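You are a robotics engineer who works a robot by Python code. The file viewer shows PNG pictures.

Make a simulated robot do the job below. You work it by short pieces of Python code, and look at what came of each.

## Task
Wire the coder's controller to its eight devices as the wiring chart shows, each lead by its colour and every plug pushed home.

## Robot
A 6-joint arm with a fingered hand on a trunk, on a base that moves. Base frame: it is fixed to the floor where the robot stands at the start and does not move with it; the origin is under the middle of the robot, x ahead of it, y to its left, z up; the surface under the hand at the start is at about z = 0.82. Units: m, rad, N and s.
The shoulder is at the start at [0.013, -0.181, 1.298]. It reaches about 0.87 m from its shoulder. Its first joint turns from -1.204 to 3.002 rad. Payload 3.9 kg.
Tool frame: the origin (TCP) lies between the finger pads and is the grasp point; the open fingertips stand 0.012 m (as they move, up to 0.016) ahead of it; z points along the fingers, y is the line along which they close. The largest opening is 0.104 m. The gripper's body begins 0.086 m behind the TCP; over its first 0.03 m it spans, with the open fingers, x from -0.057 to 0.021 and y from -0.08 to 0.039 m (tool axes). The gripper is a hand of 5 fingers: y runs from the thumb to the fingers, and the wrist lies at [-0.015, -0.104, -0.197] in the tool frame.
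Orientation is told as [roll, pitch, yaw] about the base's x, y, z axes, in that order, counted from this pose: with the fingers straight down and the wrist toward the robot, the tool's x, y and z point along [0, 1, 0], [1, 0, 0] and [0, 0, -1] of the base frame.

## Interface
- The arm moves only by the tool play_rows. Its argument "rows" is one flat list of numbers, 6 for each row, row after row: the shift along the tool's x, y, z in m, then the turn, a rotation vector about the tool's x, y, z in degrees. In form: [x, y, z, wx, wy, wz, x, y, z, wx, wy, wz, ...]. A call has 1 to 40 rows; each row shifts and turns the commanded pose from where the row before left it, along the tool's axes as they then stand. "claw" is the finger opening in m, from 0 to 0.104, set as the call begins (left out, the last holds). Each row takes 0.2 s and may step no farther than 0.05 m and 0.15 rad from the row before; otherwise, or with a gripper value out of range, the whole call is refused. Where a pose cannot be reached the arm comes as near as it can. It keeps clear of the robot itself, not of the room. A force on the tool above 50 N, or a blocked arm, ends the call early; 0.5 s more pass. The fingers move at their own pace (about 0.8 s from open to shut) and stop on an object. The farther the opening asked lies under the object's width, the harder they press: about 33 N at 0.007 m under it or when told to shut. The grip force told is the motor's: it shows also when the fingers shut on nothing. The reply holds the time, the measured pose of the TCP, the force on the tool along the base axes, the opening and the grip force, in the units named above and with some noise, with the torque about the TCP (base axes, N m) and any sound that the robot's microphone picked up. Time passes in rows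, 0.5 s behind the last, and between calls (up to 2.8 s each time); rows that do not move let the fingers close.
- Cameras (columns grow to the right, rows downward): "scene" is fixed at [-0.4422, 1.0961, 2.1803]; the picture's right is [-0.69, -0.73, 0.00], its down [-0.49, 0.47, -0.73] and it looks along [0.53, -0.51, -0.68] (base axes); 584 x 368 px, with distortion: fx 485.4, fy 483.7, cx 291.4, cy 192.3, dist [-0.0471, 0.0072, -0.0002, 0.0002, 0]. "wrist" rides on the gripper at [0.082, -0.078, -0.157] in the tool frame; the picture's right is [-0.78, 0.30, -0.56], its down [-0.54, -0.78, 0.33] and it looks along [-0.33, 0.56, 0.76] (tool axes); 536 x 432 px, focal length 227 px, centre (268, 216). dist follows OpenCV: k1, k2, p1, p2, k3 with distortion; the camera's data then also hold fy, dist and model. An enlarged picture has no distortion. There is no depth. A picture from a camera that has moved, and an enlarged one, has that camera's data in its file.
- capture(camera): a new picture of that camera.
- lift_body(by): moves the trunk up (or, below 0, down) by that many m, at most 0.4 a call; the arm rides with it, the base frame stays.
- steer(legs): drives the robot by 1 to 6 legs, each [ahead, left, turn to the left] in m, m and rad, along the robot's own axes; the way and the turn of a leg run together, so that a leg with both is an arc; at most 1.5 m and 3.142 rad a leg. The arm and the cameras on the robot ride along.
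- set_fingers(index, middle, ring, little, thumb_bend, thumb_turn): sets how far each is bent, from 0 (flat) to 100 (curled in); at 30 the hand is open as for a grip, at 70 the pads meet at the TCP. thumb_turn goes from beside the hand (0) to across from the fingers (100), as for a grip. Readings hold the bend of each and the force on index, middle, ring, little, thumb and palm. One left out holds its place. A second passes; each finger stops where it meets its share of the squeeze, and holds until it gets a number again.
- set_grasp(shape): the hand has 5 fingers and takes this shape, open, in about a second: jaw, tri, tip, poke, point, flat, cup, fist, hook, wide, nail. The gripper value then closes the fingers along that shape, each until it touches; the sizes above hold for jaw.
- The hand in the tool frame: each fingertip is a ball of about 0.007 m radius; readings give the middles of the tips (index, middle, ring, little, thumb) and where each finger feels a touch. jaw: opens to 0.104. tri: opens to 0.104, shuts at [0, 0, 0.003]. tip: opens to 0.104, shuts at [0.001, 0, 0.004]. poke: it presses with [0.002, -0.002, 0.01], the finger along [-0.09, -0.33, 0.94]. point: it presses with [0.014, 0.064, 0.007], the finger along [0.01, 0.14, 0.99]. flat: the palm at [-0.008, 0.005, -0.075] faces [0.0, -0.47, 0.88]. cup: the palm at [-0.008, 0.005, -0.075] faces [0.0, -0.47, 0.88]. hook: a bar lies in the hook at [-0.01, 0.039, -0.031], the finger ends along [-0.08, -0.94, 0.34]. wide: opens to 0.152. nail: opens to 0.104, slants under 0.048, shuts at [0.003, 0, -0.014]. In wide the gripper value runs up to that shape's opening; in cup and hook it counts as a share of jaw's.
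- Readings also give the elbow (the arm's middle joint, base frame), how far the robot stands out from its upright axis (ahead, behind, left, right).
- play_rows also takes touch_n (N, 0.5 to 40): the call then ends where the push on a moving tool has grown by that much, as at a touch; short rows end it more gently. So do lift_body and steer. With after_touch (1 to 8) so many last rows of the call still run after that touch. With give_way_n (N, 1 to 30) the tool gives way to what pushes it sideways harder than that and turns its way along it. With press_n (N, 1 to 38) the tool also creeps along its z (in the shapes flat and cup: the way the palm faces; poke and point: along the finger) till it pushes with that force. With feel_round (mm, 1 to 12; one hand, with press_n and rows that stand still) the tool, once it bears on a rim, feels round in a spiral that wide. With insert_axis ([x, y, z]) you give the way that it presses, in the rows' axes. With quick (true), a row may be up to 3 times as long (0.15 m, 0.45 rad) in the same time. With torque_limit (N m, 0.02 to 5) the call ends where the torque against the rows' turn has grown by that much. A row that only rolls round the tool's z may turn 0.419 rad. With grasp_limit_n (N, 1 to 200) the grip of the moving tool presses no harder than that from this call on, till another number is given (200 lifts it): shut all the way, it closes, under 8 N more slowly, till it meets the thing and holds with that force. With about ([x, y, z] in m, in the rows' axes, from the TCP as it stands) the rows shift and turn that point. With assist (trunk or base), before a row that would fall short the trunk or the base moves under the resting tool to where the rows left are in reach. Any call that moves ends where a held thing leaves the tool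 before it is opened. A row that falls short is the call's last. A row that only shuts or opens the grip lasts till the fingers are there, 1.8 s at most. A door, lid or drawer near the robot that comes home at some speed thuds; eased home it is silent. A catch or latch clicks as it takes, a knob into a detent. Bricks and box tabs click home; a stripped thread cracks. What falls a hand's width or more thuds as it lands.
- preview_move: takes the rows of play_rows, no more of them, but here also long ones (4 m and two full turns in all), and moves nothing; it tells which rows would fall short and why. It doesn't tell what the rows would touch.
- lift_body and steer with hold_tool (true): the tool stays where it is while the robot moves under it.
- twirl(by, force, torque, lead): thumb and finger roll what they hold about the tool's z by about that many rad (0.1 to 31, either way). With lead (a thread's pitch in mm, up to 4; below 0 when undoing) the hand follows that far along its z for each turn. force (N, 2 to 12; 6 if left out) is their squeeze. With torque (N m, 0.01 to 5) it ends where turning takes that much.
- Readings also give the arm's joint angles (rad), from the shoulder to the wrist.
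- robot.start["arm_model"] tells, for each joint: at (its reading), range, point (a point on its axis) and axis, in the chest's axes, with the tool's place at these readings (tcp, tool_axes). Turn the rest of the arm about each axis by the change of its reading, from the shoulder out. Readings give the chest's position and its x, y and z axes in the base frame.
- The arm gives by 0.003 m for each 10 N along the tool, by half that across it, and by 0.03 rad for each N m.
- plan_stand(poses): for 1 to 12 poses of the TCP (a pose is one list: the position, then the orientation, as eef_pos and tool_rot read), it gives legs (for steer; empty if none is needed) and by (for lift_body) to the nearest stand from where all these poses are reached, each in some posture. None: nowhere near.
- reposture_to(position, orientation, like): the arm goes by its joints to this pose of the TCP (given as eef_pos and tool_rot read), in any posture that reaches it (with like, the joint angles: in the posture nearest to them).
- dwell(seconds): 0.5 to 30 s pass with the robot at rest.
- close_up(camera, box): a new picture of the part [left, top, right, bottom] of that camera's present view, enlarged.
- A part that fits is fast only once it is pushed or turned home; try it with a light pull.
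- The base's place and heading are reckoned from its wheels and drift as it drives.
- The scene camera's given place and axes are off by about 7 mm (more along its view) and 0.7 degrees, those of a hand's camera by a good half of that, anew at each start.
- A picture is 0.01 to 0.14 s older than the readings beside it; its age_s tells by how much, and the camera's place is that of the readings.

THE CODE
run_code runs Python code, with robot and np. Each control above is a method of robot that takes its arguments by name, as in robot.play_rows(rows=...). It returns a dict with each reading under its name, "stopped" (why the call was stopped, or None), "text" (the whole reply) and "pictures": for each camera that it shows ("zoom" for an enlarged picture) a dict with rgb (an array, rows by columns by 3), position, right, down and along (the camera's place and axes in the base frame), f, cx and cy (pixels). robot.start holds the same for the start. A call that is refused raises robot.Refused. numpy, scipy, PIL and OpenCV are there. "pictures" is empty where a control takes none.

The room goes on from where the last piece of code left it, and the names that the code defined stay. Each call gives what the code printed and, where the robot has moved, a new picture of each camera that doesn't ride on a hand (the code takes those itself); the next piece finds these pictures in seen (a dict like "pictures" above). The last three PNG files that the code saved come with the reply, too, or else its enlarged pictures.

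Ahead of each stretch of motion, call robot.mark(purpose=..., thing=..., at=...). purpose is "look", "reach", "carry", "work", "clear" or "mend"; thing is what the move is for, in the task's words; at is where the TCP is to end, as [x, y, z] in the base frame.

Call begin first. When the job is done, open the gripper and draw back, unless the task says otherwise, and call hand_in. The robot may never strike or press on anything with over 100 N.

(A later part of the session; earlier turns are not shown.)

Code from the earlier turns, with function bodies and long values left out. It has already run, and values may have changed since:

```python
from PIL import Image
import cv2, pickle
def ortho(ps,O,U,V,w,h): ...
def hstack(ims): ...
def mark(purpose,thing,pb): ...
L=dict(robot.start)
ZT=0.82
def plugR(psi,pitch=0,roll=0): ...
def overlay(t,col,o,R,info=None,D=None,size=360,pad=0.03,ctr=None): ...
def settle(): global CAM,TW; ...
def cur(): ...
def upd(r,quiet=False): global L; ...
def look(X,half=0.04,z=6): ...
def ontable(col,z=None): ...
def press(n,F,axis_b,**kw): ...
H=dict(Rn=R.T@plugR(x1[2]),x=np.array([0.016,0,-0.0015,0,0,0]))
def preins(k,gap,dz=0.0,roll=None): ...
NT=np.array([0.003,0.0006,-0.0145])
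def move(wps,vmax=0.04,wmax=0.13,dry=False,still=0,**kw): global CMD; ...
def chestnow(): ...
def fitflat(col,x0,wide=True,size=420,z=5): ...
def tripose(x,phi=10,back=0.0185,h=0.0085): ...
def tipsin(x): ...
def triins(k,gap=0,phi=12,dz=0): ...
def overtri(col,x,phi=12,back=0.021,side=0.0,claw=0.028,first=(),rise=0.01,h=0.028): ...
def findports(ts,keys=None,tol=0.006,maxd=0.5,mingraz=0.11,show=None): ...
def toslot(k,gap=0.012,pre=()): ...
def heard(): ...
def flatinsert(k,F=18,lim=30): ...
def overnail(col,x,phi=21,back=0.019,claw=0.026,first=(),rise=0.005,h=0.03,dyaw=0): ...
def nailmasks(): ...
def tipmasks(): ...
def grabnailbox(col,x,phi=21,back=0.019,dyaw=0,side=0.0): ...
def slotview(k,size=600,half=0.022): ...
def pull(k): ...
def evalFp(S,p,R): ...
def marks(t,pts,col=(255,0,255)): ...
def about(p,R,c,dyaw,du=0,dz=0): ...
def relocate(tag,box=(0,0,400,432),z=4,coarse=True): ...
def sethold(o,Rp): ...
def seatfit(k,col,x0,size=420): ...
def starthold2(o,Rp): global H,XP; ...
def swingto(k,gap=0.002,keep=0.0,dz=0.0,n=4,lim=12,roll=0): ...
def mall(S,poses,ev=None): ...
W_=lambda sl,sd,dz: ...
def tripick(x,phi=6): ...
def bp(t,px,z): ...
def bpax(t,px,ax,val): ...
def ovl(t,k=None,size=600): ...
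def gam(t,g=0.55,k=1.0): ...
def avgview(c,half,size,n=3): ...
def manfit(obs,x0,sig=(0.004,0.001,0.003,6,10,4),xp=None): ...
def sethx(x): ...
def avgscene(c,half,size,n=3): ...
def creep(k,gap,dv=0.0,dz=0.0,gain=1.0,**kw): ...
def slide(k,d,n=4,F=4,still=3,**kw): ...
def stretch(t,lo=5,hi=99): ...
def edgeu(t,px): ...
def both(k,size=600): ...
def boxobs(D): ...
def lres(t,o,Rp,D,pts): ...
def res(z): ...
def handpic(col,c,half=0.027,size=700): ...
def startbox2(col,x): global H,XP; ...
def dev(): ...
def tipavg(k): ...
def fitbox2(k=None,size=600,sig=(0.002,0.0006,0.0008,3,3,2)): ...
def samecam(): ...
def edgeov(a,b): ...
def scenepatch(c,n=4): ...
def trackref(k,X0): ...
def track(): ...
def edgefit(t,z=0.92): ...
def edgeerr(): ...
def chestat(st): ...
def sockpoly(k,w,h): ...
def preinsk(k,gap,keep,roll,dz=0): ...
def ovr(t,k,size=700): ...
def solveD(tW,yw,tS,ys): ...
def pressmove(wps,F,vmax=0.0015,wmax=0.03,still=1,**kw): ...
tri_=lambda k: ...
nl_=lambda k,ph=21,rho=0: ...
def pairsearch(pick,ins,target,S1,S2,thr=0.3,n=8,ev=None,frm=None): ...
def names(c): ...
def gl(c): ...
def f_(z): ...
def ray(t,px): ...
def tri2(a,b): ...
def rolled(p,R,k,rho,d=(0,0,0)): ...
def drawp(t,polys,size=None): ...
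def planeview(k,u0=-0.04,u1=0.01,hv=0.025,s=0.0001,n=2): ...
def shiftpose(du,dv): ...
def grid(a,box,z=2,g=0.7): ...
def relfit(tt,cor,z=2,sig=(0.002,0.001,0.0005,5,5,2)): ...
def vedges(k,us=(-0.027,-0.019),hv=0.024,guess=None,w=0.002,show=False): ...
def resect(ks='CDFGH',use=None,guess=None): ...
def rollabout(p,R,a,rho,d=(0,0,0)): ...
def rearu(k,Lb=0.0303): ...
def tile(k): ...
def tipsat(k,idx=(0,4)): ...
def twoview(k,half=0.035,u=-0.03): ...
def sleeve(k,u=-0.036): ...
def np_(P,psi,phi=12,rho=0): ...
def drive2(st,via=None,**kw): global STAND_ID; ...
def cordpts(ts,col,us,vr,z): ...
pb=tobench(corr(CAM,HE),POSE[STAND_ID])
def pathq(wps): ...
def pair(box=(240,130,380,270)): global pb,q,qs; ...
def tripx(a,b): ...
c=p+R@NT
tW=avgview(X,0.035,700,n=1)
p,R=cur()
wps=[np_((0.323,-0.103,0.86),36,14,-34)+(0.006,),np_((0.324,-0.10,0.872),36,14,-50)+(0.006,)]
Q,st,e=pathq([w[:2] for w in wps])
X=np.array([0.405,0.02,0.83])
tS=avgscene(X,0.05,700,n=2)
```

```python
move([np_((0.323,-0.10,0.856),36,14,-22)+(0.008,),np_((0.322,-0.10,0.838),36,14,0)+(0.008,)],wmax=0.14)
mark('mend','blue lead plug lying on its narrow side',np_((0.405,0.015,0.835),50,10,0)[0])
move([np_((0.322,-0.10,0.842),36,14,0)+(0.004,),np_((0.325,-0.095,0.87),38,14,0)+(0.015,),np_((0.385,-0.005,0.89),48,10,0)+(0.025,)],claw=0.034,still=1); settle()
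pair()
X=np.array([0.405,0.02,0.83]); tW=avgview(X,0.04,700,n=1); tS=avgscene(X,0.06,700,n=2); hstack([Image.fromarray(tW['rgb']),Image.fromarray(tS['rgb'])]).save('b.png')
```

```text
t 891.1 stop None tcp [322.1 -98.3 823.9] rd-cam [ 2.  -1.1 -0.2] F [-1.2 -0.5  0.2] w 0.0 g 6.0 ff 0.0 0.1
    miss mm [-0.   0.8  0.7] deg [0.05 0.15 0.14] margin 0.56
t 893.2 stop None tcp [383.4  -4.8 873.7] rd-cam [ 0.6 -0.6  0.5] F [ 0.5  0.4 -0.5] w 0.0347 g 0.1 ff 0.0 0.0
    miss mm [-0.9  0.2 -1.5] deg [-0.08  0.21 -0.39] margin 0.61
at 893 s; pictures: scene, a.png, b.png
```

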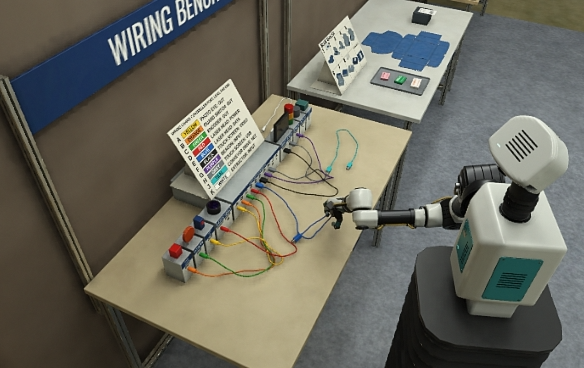

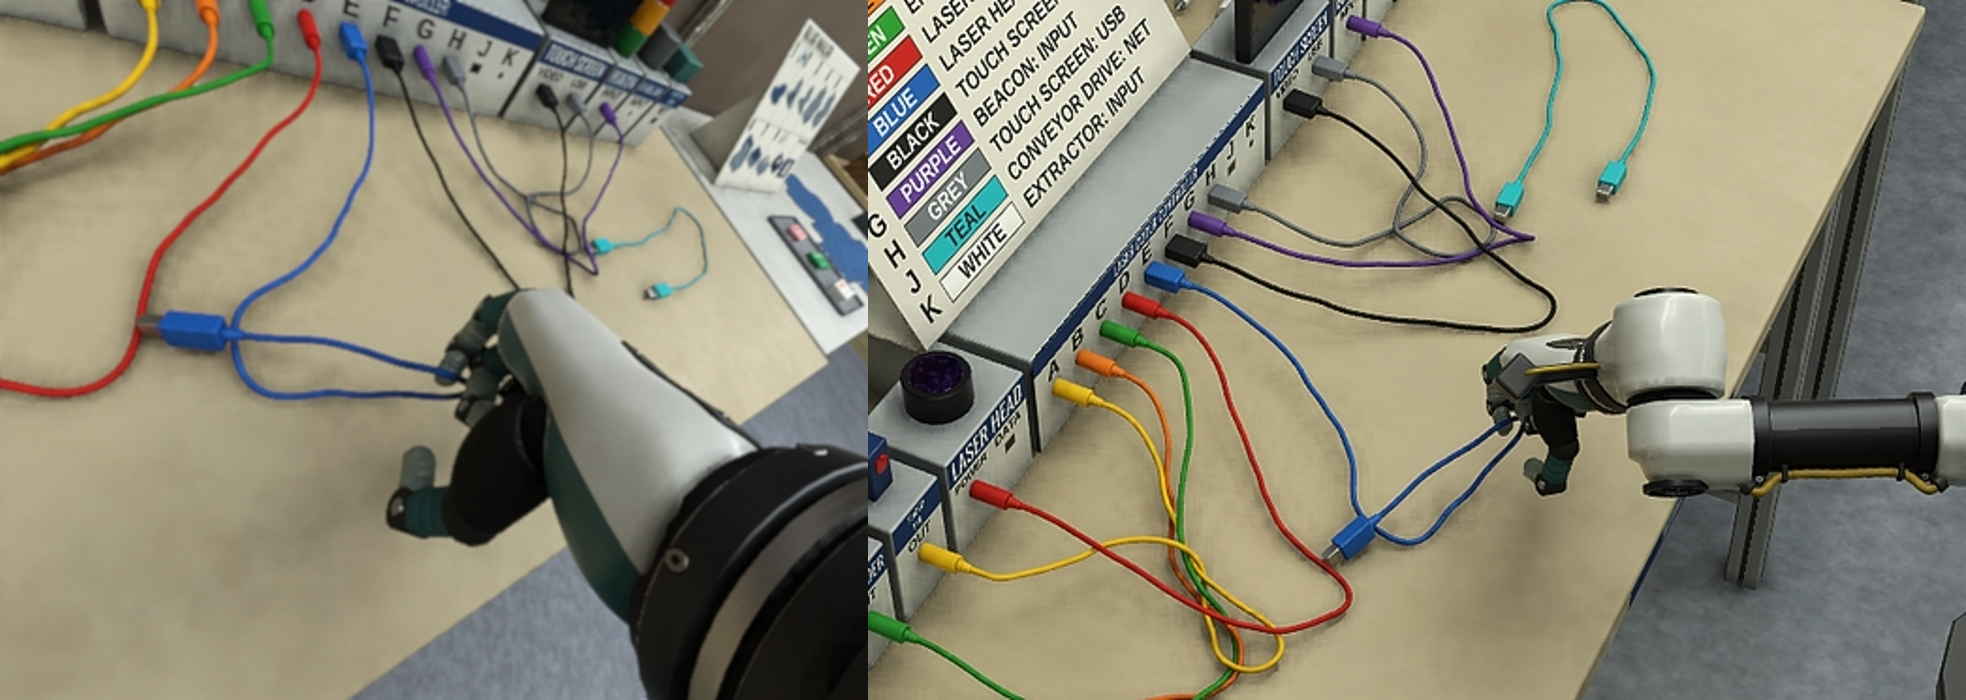

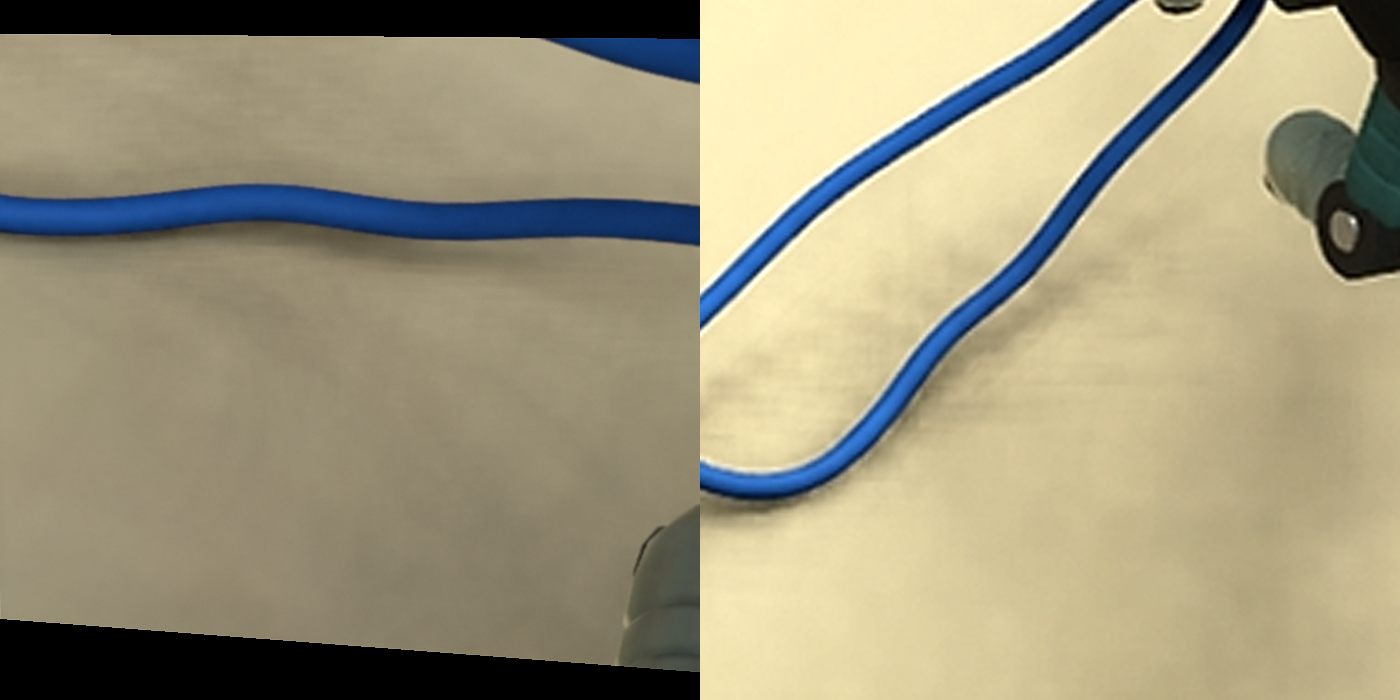

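```python
p,R=cur(); c=p+R@np.array(L['fingertips'][0]); print(c,L['bend'],L['fingertips'])
hstack([Image.fromarray(gam(avgview(c,0.03,800,n=2),0.7)['rgb']),Image.fromarray(gam(avgscene(c,0.045,800,n=3),0.8)['rgb'])]).save('a.png')
X=bp(pb,(192*432/700,331*432/700),0.83); print(X)
hstack([Image.fromarray(avgview(X,0.035,700,n=1)['rgb']),Image.fromarray(avgscene(X,0.05,700,n=2)['rgb'])]).save('b.png')
```

```text
[ 0.401 -0.022  0.888] [68.0, 93.0, 95.0, 96.0, 48.0, 100.0] [[0.0017, 0.025, -0.0144], [-0.0086, -0.0043, -0.0473], [-0.0255, -0.0069, -0.0563], [-0.0351, -0.0086, -0.0621], [0.002, -0.0251, -0.0151]]
[0.478 0.089 0.83 ]
at 893 s; pictures: a.png, b.png
```

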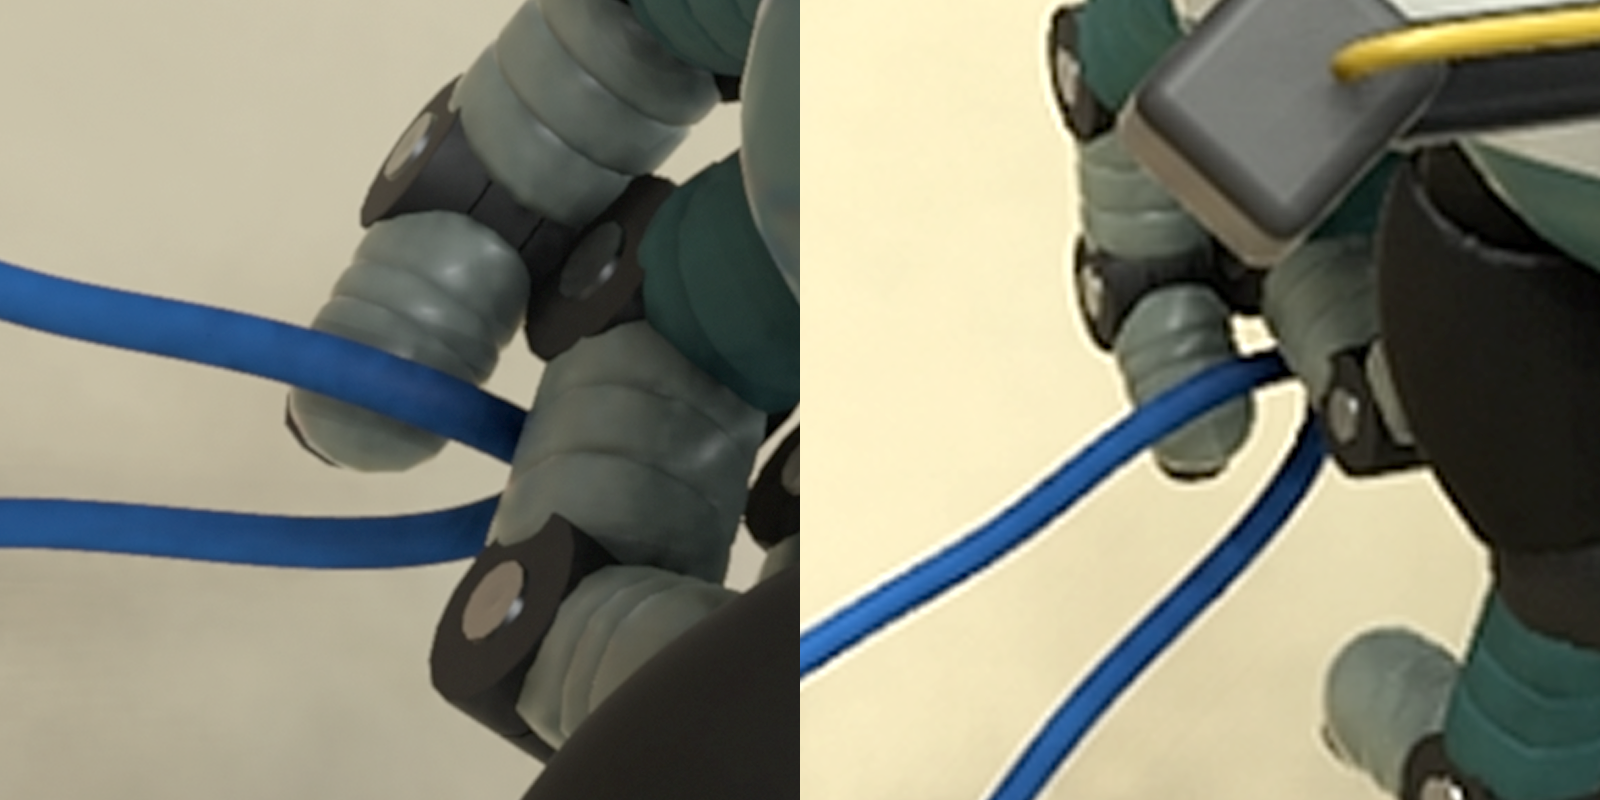

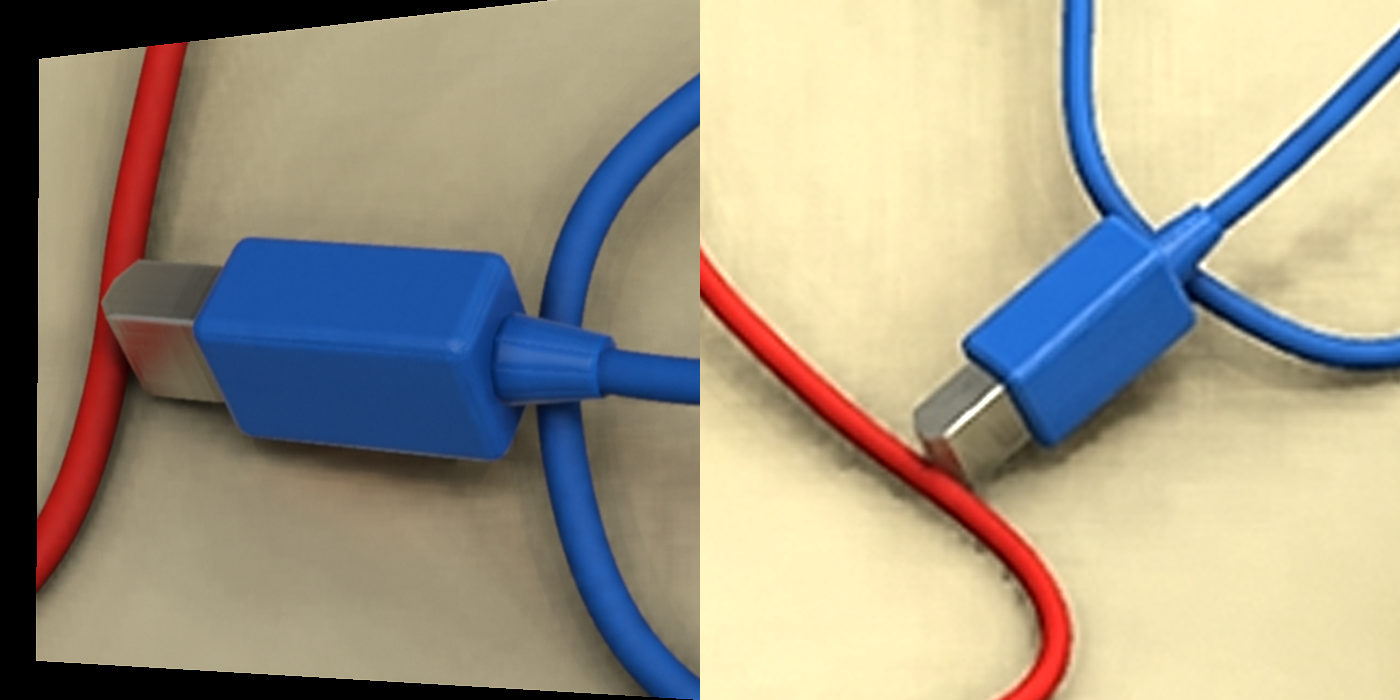

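```python
move([np_((0.368,-0.028,0.865),48,10,0)+(0.01,),np_((0.352,-0.048,0.838),48,10,0)+(0.008,)],still=1); settle()
pair(box=(270,170,370,260))
X=np.array([0.452,0.055,0.83]); hstack([Image.fromarray(avgview(X,0.035,700,n=1)['rgb']),Image.fromarray(avgscene(X,0.05,700,n=2)['rgb'])]).save('b.png')
```

```text
t 895.7 stop None tcp [353.1 -47.7 823.5] rd-cam [ 0.1 -2.5  0.3] F [ 0.4 -0.4  0.2] w 0.0347 g 0.0 ff 0.0 0.0
    miss mm [1.8 0.2 0.3] deg [ 0.02 -0.01  0.12] margin 0.76
at 896 s; pictures: scene, a.png, b.png
```

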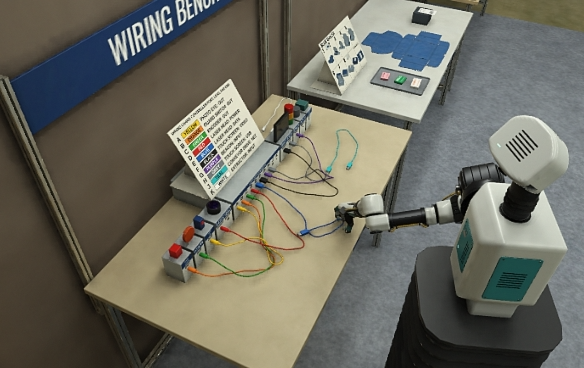

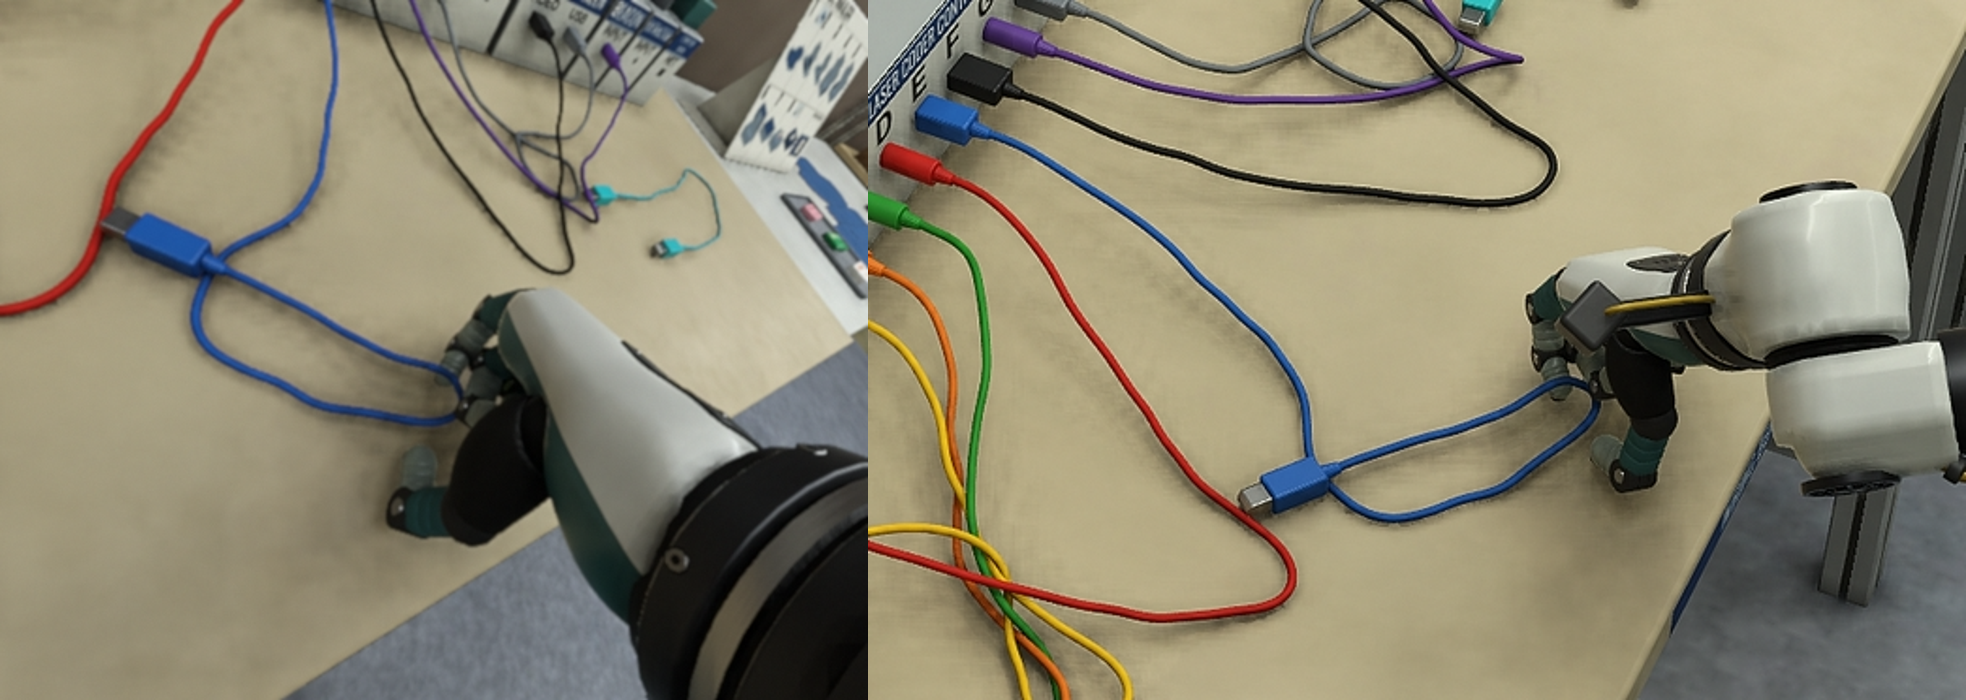

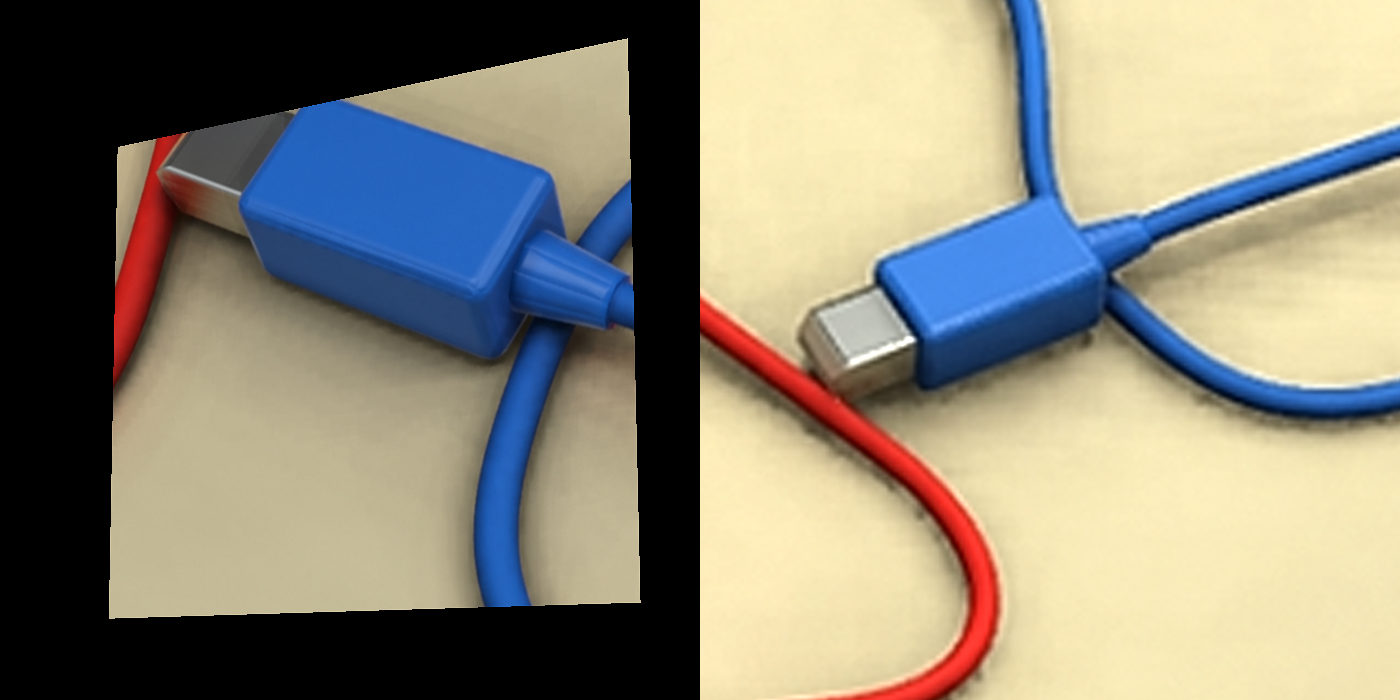

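```python
p,R=cur(); A=plugR(48); mark('clear','blue lead',p+[0,0,0.03])
move([(p-0.003*A[:,1]-0.002*A[:,0],R,0.002),(p-0.006*A[:,1]-0.006*A[:,0]+[0,0,0.012],R,0.006),(p-0.004*A[:,1]-0.002*A[:,0]+[0,0,0.035],R,0.012)],claw=0.07); settle()
pair(box=(270,170,370,260))
```

```text
t 898.1 stop None tcp [354.2 -51.5 857.7] rd-cam [ 0.8 -0.5  1.6] F [-0.6 -0.6  0.3] w 0.0701 g 0.0 ff 0.1 0.1
    miss mm [-0.5  0.3 -0.8] deg [-0.17 -0.31  0.2 ] margin 0.76
at 898 s; pictures: scene, a.png
```

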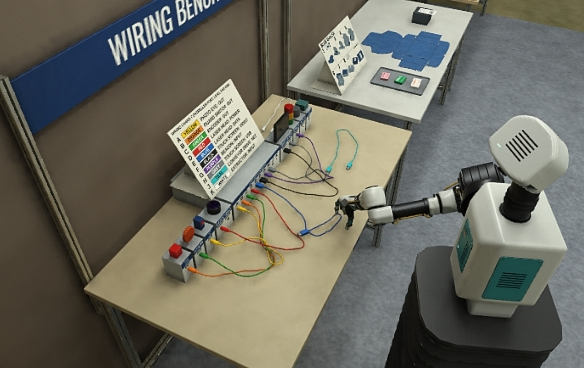

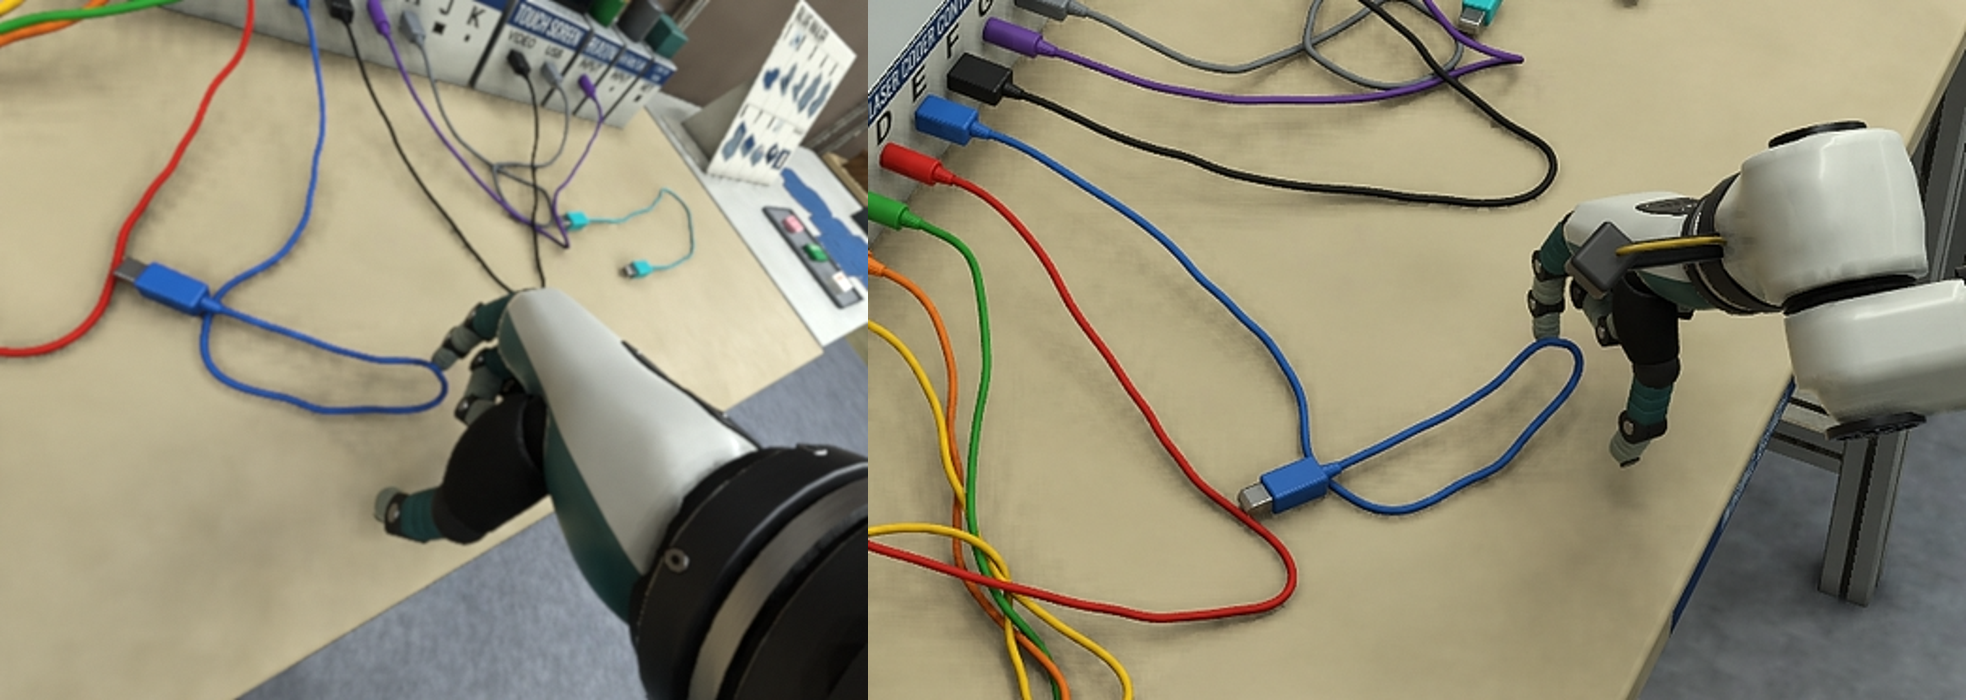

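```python
print(tripx((445,380),(1578,352)))
x=np.r_[bp(pb,(143*432/700,275*432/700),0.829)[:2],42]; print(x)
x,im=fitflat('blue',x,wide=True)
pg,Rg=tripose(x,2,0.0205); mark('reach','blue lead plug',pg)
p,R=cur()
move([(p+[-0.003,0,0.03],R,0.02),(p+[0.03,0.035,0.055],R,0.025),(pg+[0,0,0.075],Rg,0.025)],claw=0.096,still=1); settle()
x2,im=fitflat('blue',x,wide=True)
c=np.r_[x2[:2],0.824]-0.02*plugR(x2[2])[:,0]; A=plugR(x2[2]); ts=[look(c,z=3)]
top=ortho(ts,c+0.04*A[:,0]+0.05*A[:,1],-A[:,1]*0.000143,-A[:,0]*0.000143,700,700); top=np.ascontiguousarray(top)
for xx,yy in ((-0.0115,-0.0195),(-0.029,-0.0195),(-0.0205,0.0205)): cv2.circle(top,(int((0.05-yy)/0.000143),int((0.02-xx)/0.000143)),49,(255,0,255),1)
hstack([im.resize((700,700)),Image.fromarray(top)]).save('a.png')
```

```text
(array([ 0.374, -0.084,  0.843]), np.float64(0.00450732693765782))
[ 0.478  0.06  42.   ]
flat fit [476.5  59.7  52.8] n 101 good 69 rms 0.18 7
t 901.2 stop None tcp [464.1  43.  909.8] rd-cam [0.8 0.2 0.1] F [-0.4 -0.5  0.6] w 0.0938 g 0.0 ff 0.1 0.1
    miss mm [-0.2 -0.6  2.1] deg [-0.02  0.27 -0.43] margin 0.65
flat fit [470.6  57.7  69.4] n 105 good 75 rms 0.20 7
at 901 s; pictures: scene, a.png
```

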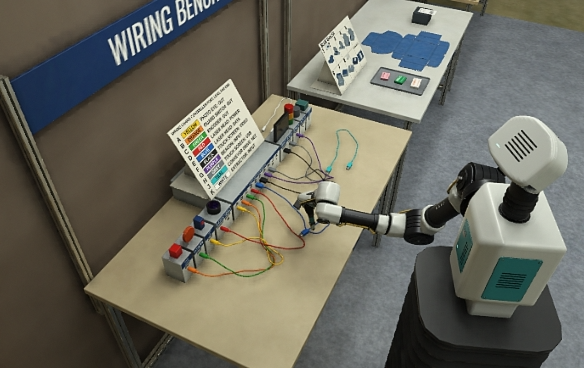

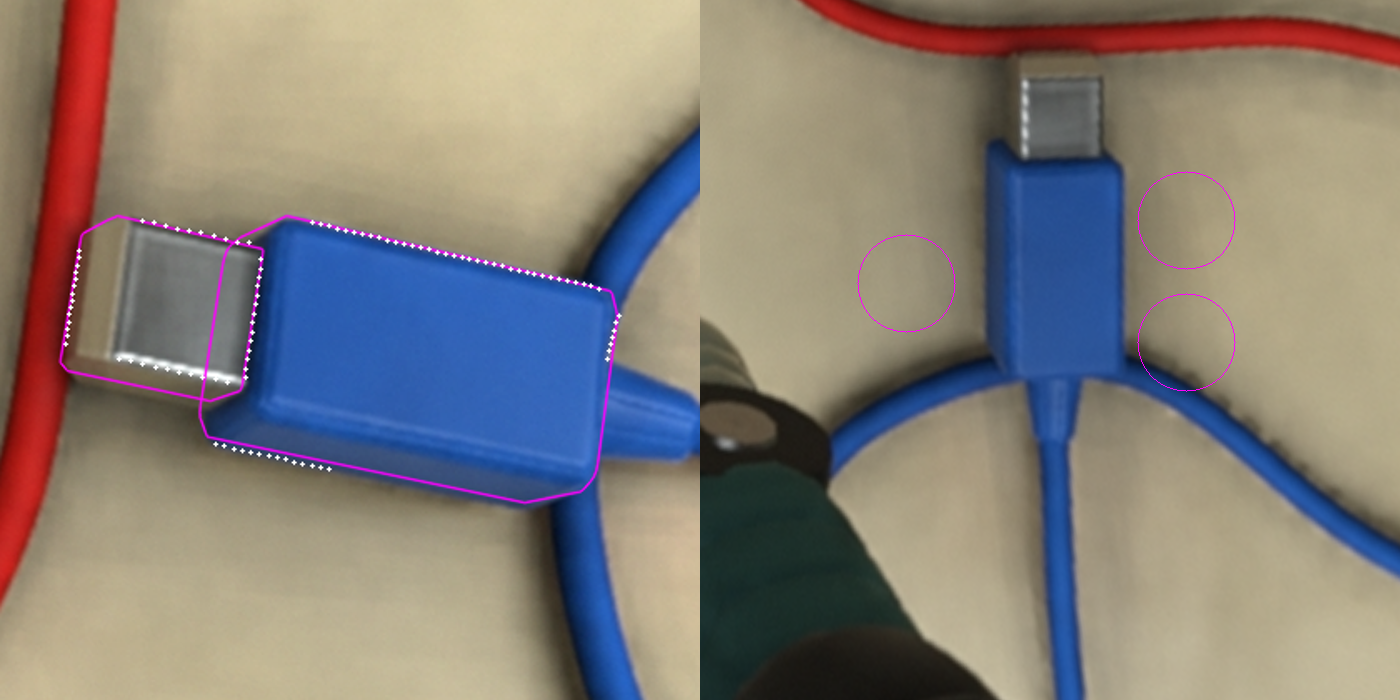

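```python
x=x2.copy(); upd(robot.set_grasp(shape='tri'))
pg,Rg=tripose(x,2,0.0207)
move([(pg+[0,0,0.020],Rg)],vmax=0.015,claw=0.027,still=1); settle()
x2,im=fitflat('blue',x,wide=False,size=700); tipsin(x2); print(L['bend'])
c=np.r_[x2[:2],0.827]-0.012*plugR(x2[2])[:,0]; tS=avgscene(c,0.04,700,n=3)
hstack([im,overlay(tS,'blue',*ontable('blue',ZT+0.00695)(x2),size=700,pad=0.04)]).save('a.png')
```

```text
t 902.1 stop None tcp [464.   42.9 909.7] rd-cam [0.8 0.2 0.1] F [-0.1  0.9  0. ] w 0.1 g 0.0 ff 0.0 0.0
t 904.0 stop None tcp [464.5  37.6 851.4] rd-cam [1.5 0.5 0.5] F [ 0.5 -0.2  0.4] w 0.0245 g 0.0 ff 0.1 0.0
    miss mm [ 1.1 -0.9 -1.3] deg [ 0.04 -0.11  0.07] margin 0.69
flat fit [470.3  58.1  69.3] n 105 good 71 rms 0.15 7
   tips [array([-13.4, -20. ,  26.8]), array([-29.9, -20.6,  27.9]), array([-21.1,  16.6,  27.7])] [0.1, 0.1, 0.0, 0.1, 0.0, 0.1]
[61.0, 61.0, 95.0, 96.0, 60.0, 100.0]
at 904 s; pictures: scene, a.png
```

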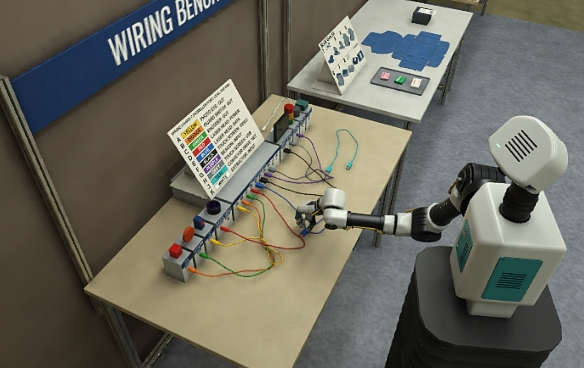

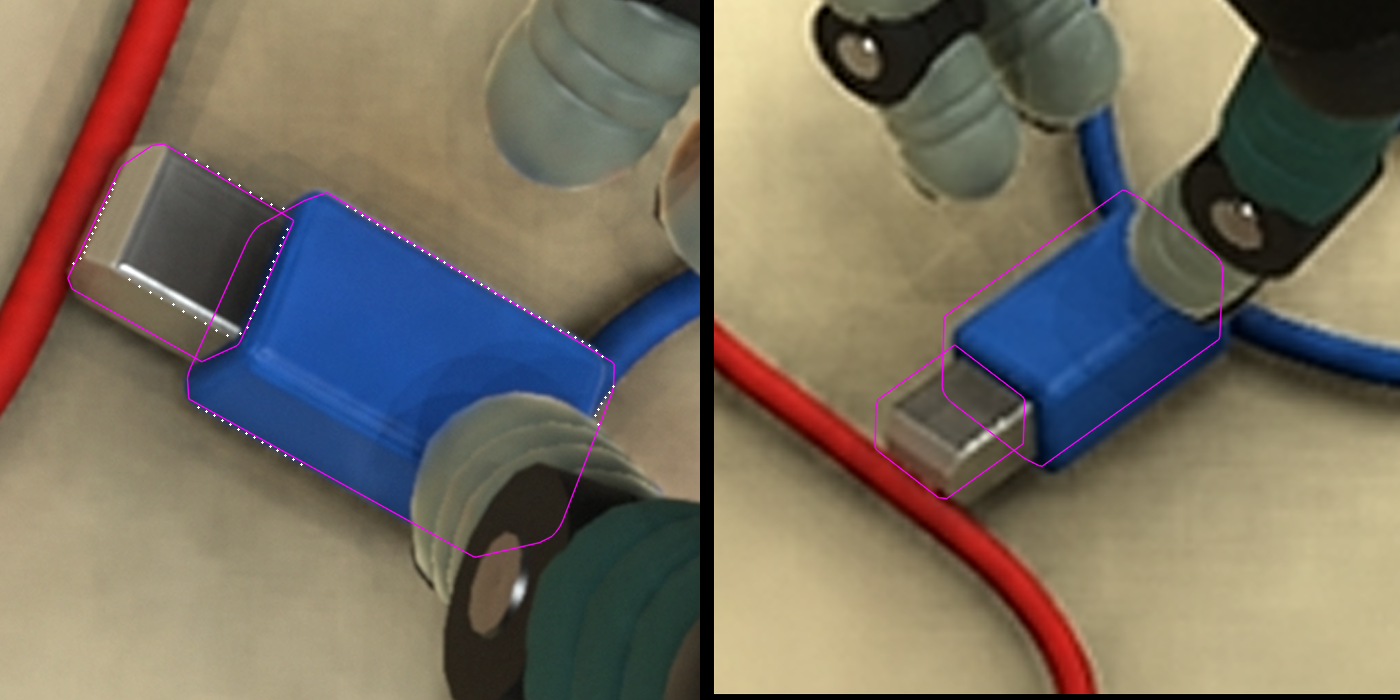

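```python
x=x2.copy(); p,R=cur(); A=plugR(x[2])
d=0.0013*A[:,0]+0.0016*A[:,1]
move([(p+d+[0,0,-0.010],R,0.008),(p+d+[0,0,-0.0188],R,0.004)])
press(3,3,[0,0,-1])
x2,im=fitflat('blue',x,wide=False); tipsin(x2)
p,R=cur(); tz=[(p+R@np.array(L['fingertips'][k]))[2]-ZT for k in (0,1,4)]
if max(tz)<0.0105:
    press(7,3,[0,0,-1],claw=0.0,grasp_limit_n=24)
    x3,im0=fitflat('blue',x2,wide=True); tipsin(x3); im=startbox2('blue',x3)
c=np.r_[x2[:2],0.827]-0.012*plugR(x2[2])[:,0]; tS=avgscene(c,0.03,700,n=3)
hstack([im.resize((700,700)),ovl(tS,size=700)]).save('a.png')
```

```text
t 905.3 stop None tcp [465.1  40.3 834.2] rd-cam [ 0.  -0.2 -1.8] F [ 1.1  0.2 -0.8] w 0.0269 g 0.0 ff 0.0 0.1
    miss mm [1.7 0.9 1.7] deg [-0.09 -0.02  0.01] margin 0.78
t 906.1 stop None tcp [463.8  39.5 831.6] rd-cam [ 0.7 -0.7 -0.5] F [ 0.5 -0.3  2.8] w 0.0273 g 0.1 ff 0.0 1.6
    ['mean force: [-0.07, -0.28, 0.91]', 'touch: [-, [-0.0124, 0.0173, 0.0114], -, -, [0.0044, -0.0242, 0.0121]]']
flat fit [470.4  58.3  69.3] n 88 good 75 rms 0.12 5
   tips [array([-10. , -20.8,   6.8]), array([-28.1, -20.3,   6.2]), array([-19.8,  20.8,   8.5])] [0.0, 1.0, 0.0, 0.1, 1.6, 0.0]
t 907.9 stop None tcp [463.5  39.4 831.5] rd-cam [ 0.7 -0.7 -0.4] F [ 0.6 -0.7  2.4] w 0.0095 g 23.4 ff 11.4 24.8
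    ['mean force: [-0.66, 0.14, 3.47]', 'touch: [[0.0101, 0.0072, 0.0044], [-0.0075, 0.0087, 0.0038], -, -, [0.0001, -0.0102, 0.0037]]']
flat fit [468.8  58.7  72.2] n 62 good 39 rms 0.21 5
   tips [array([-10.2, -12.3,   7.4]), array([-28.7, -12.2,   6.8]), array([-19.1,  13.8,   8.2])] [11.4, 13.7, 0.0, 0.0, 24.8, 0.0]
{'tipfar': (-0.01, 10), 'tipnear': (-0.91, 10), 'tipfront': (-0.11, 14), 'front': (0.26, 14), 'near': (0.03, 14)}
in hand mm [19.3 -0.8 -0.7]
at 908 s; pictures: scene, a.png
```

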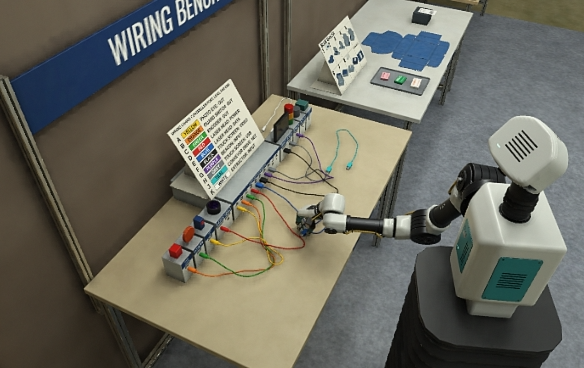

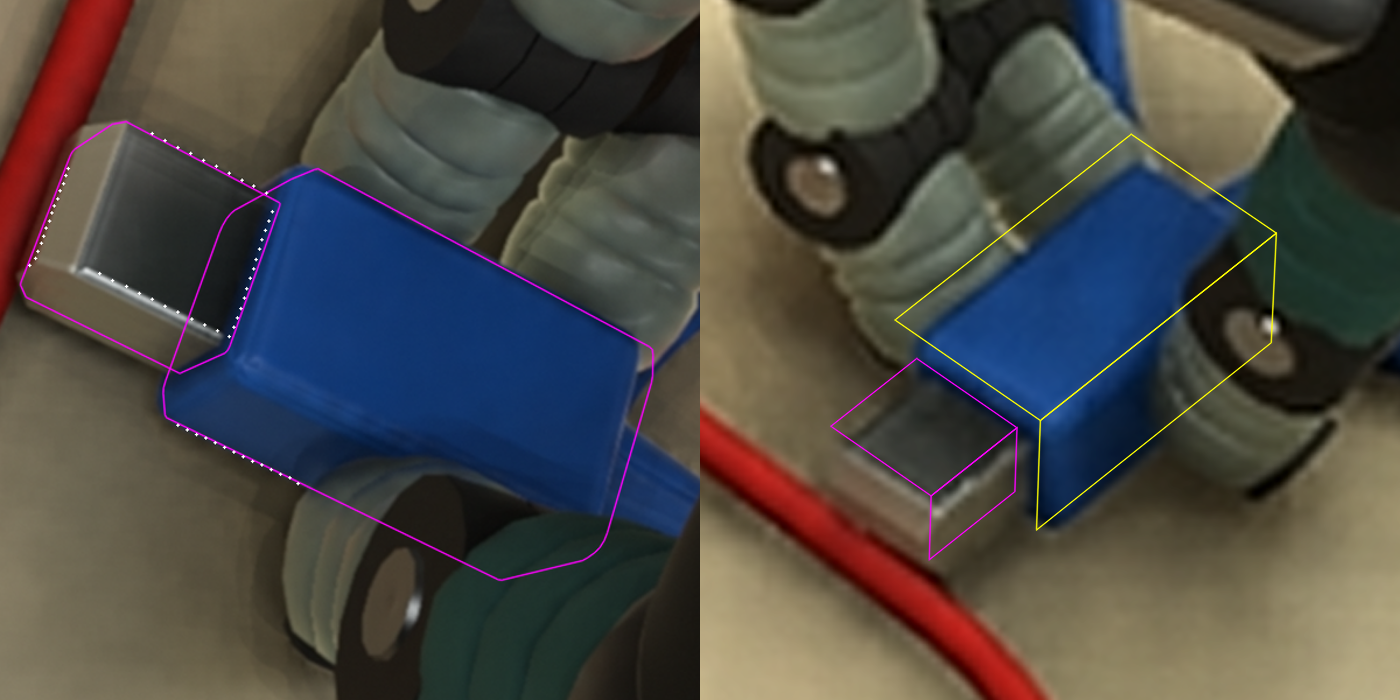

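```python
p,R=cur(); A=plugR(x[2]); mark('carry','blue lead plug to laser head DATA',preins('data',0.07)[0])
move([(p+[0,0,0.012]-0.002*A[:,0],R,0.006),(p+[0,0,0.05],R,0.015)],still=1); settle()
tt=samecam(); grid(tt['rgb'],(0,100,700,550)).save('a.png')
p,R=cur(); c=p+R@H['o']-0.008*(R@H['R'])[:,0]; tS=avgscene(c,0.03,900,n=4); hstack([ovl(tS,size=900),Image.fromarray(avgscene(c+[-0.03,-0.03,-0.03],0.15,900,n=1)['rgb'])]).save('b.png')
```

```text
t 909.6 stop None tcp [462.6  40.3 881.1] rd-cam [ 1.5 -1.  -0.7] F [ 0.1 -0.2  0.5] w 0.0092 g 24.2 ff 11.3 22.5
    ['touch: [[0.0094, 0.0057, 0.0031], [-0.0084, 0.0075, 0.0036], -, -, [0.0, -0.0101, 0.003]]']
    miss mm [-0.9  0.9 -0.4] deg [ 0.1  -0.07  0.06] margin 0.78
at 910 s; pictures: scene, a.png, b.png
```

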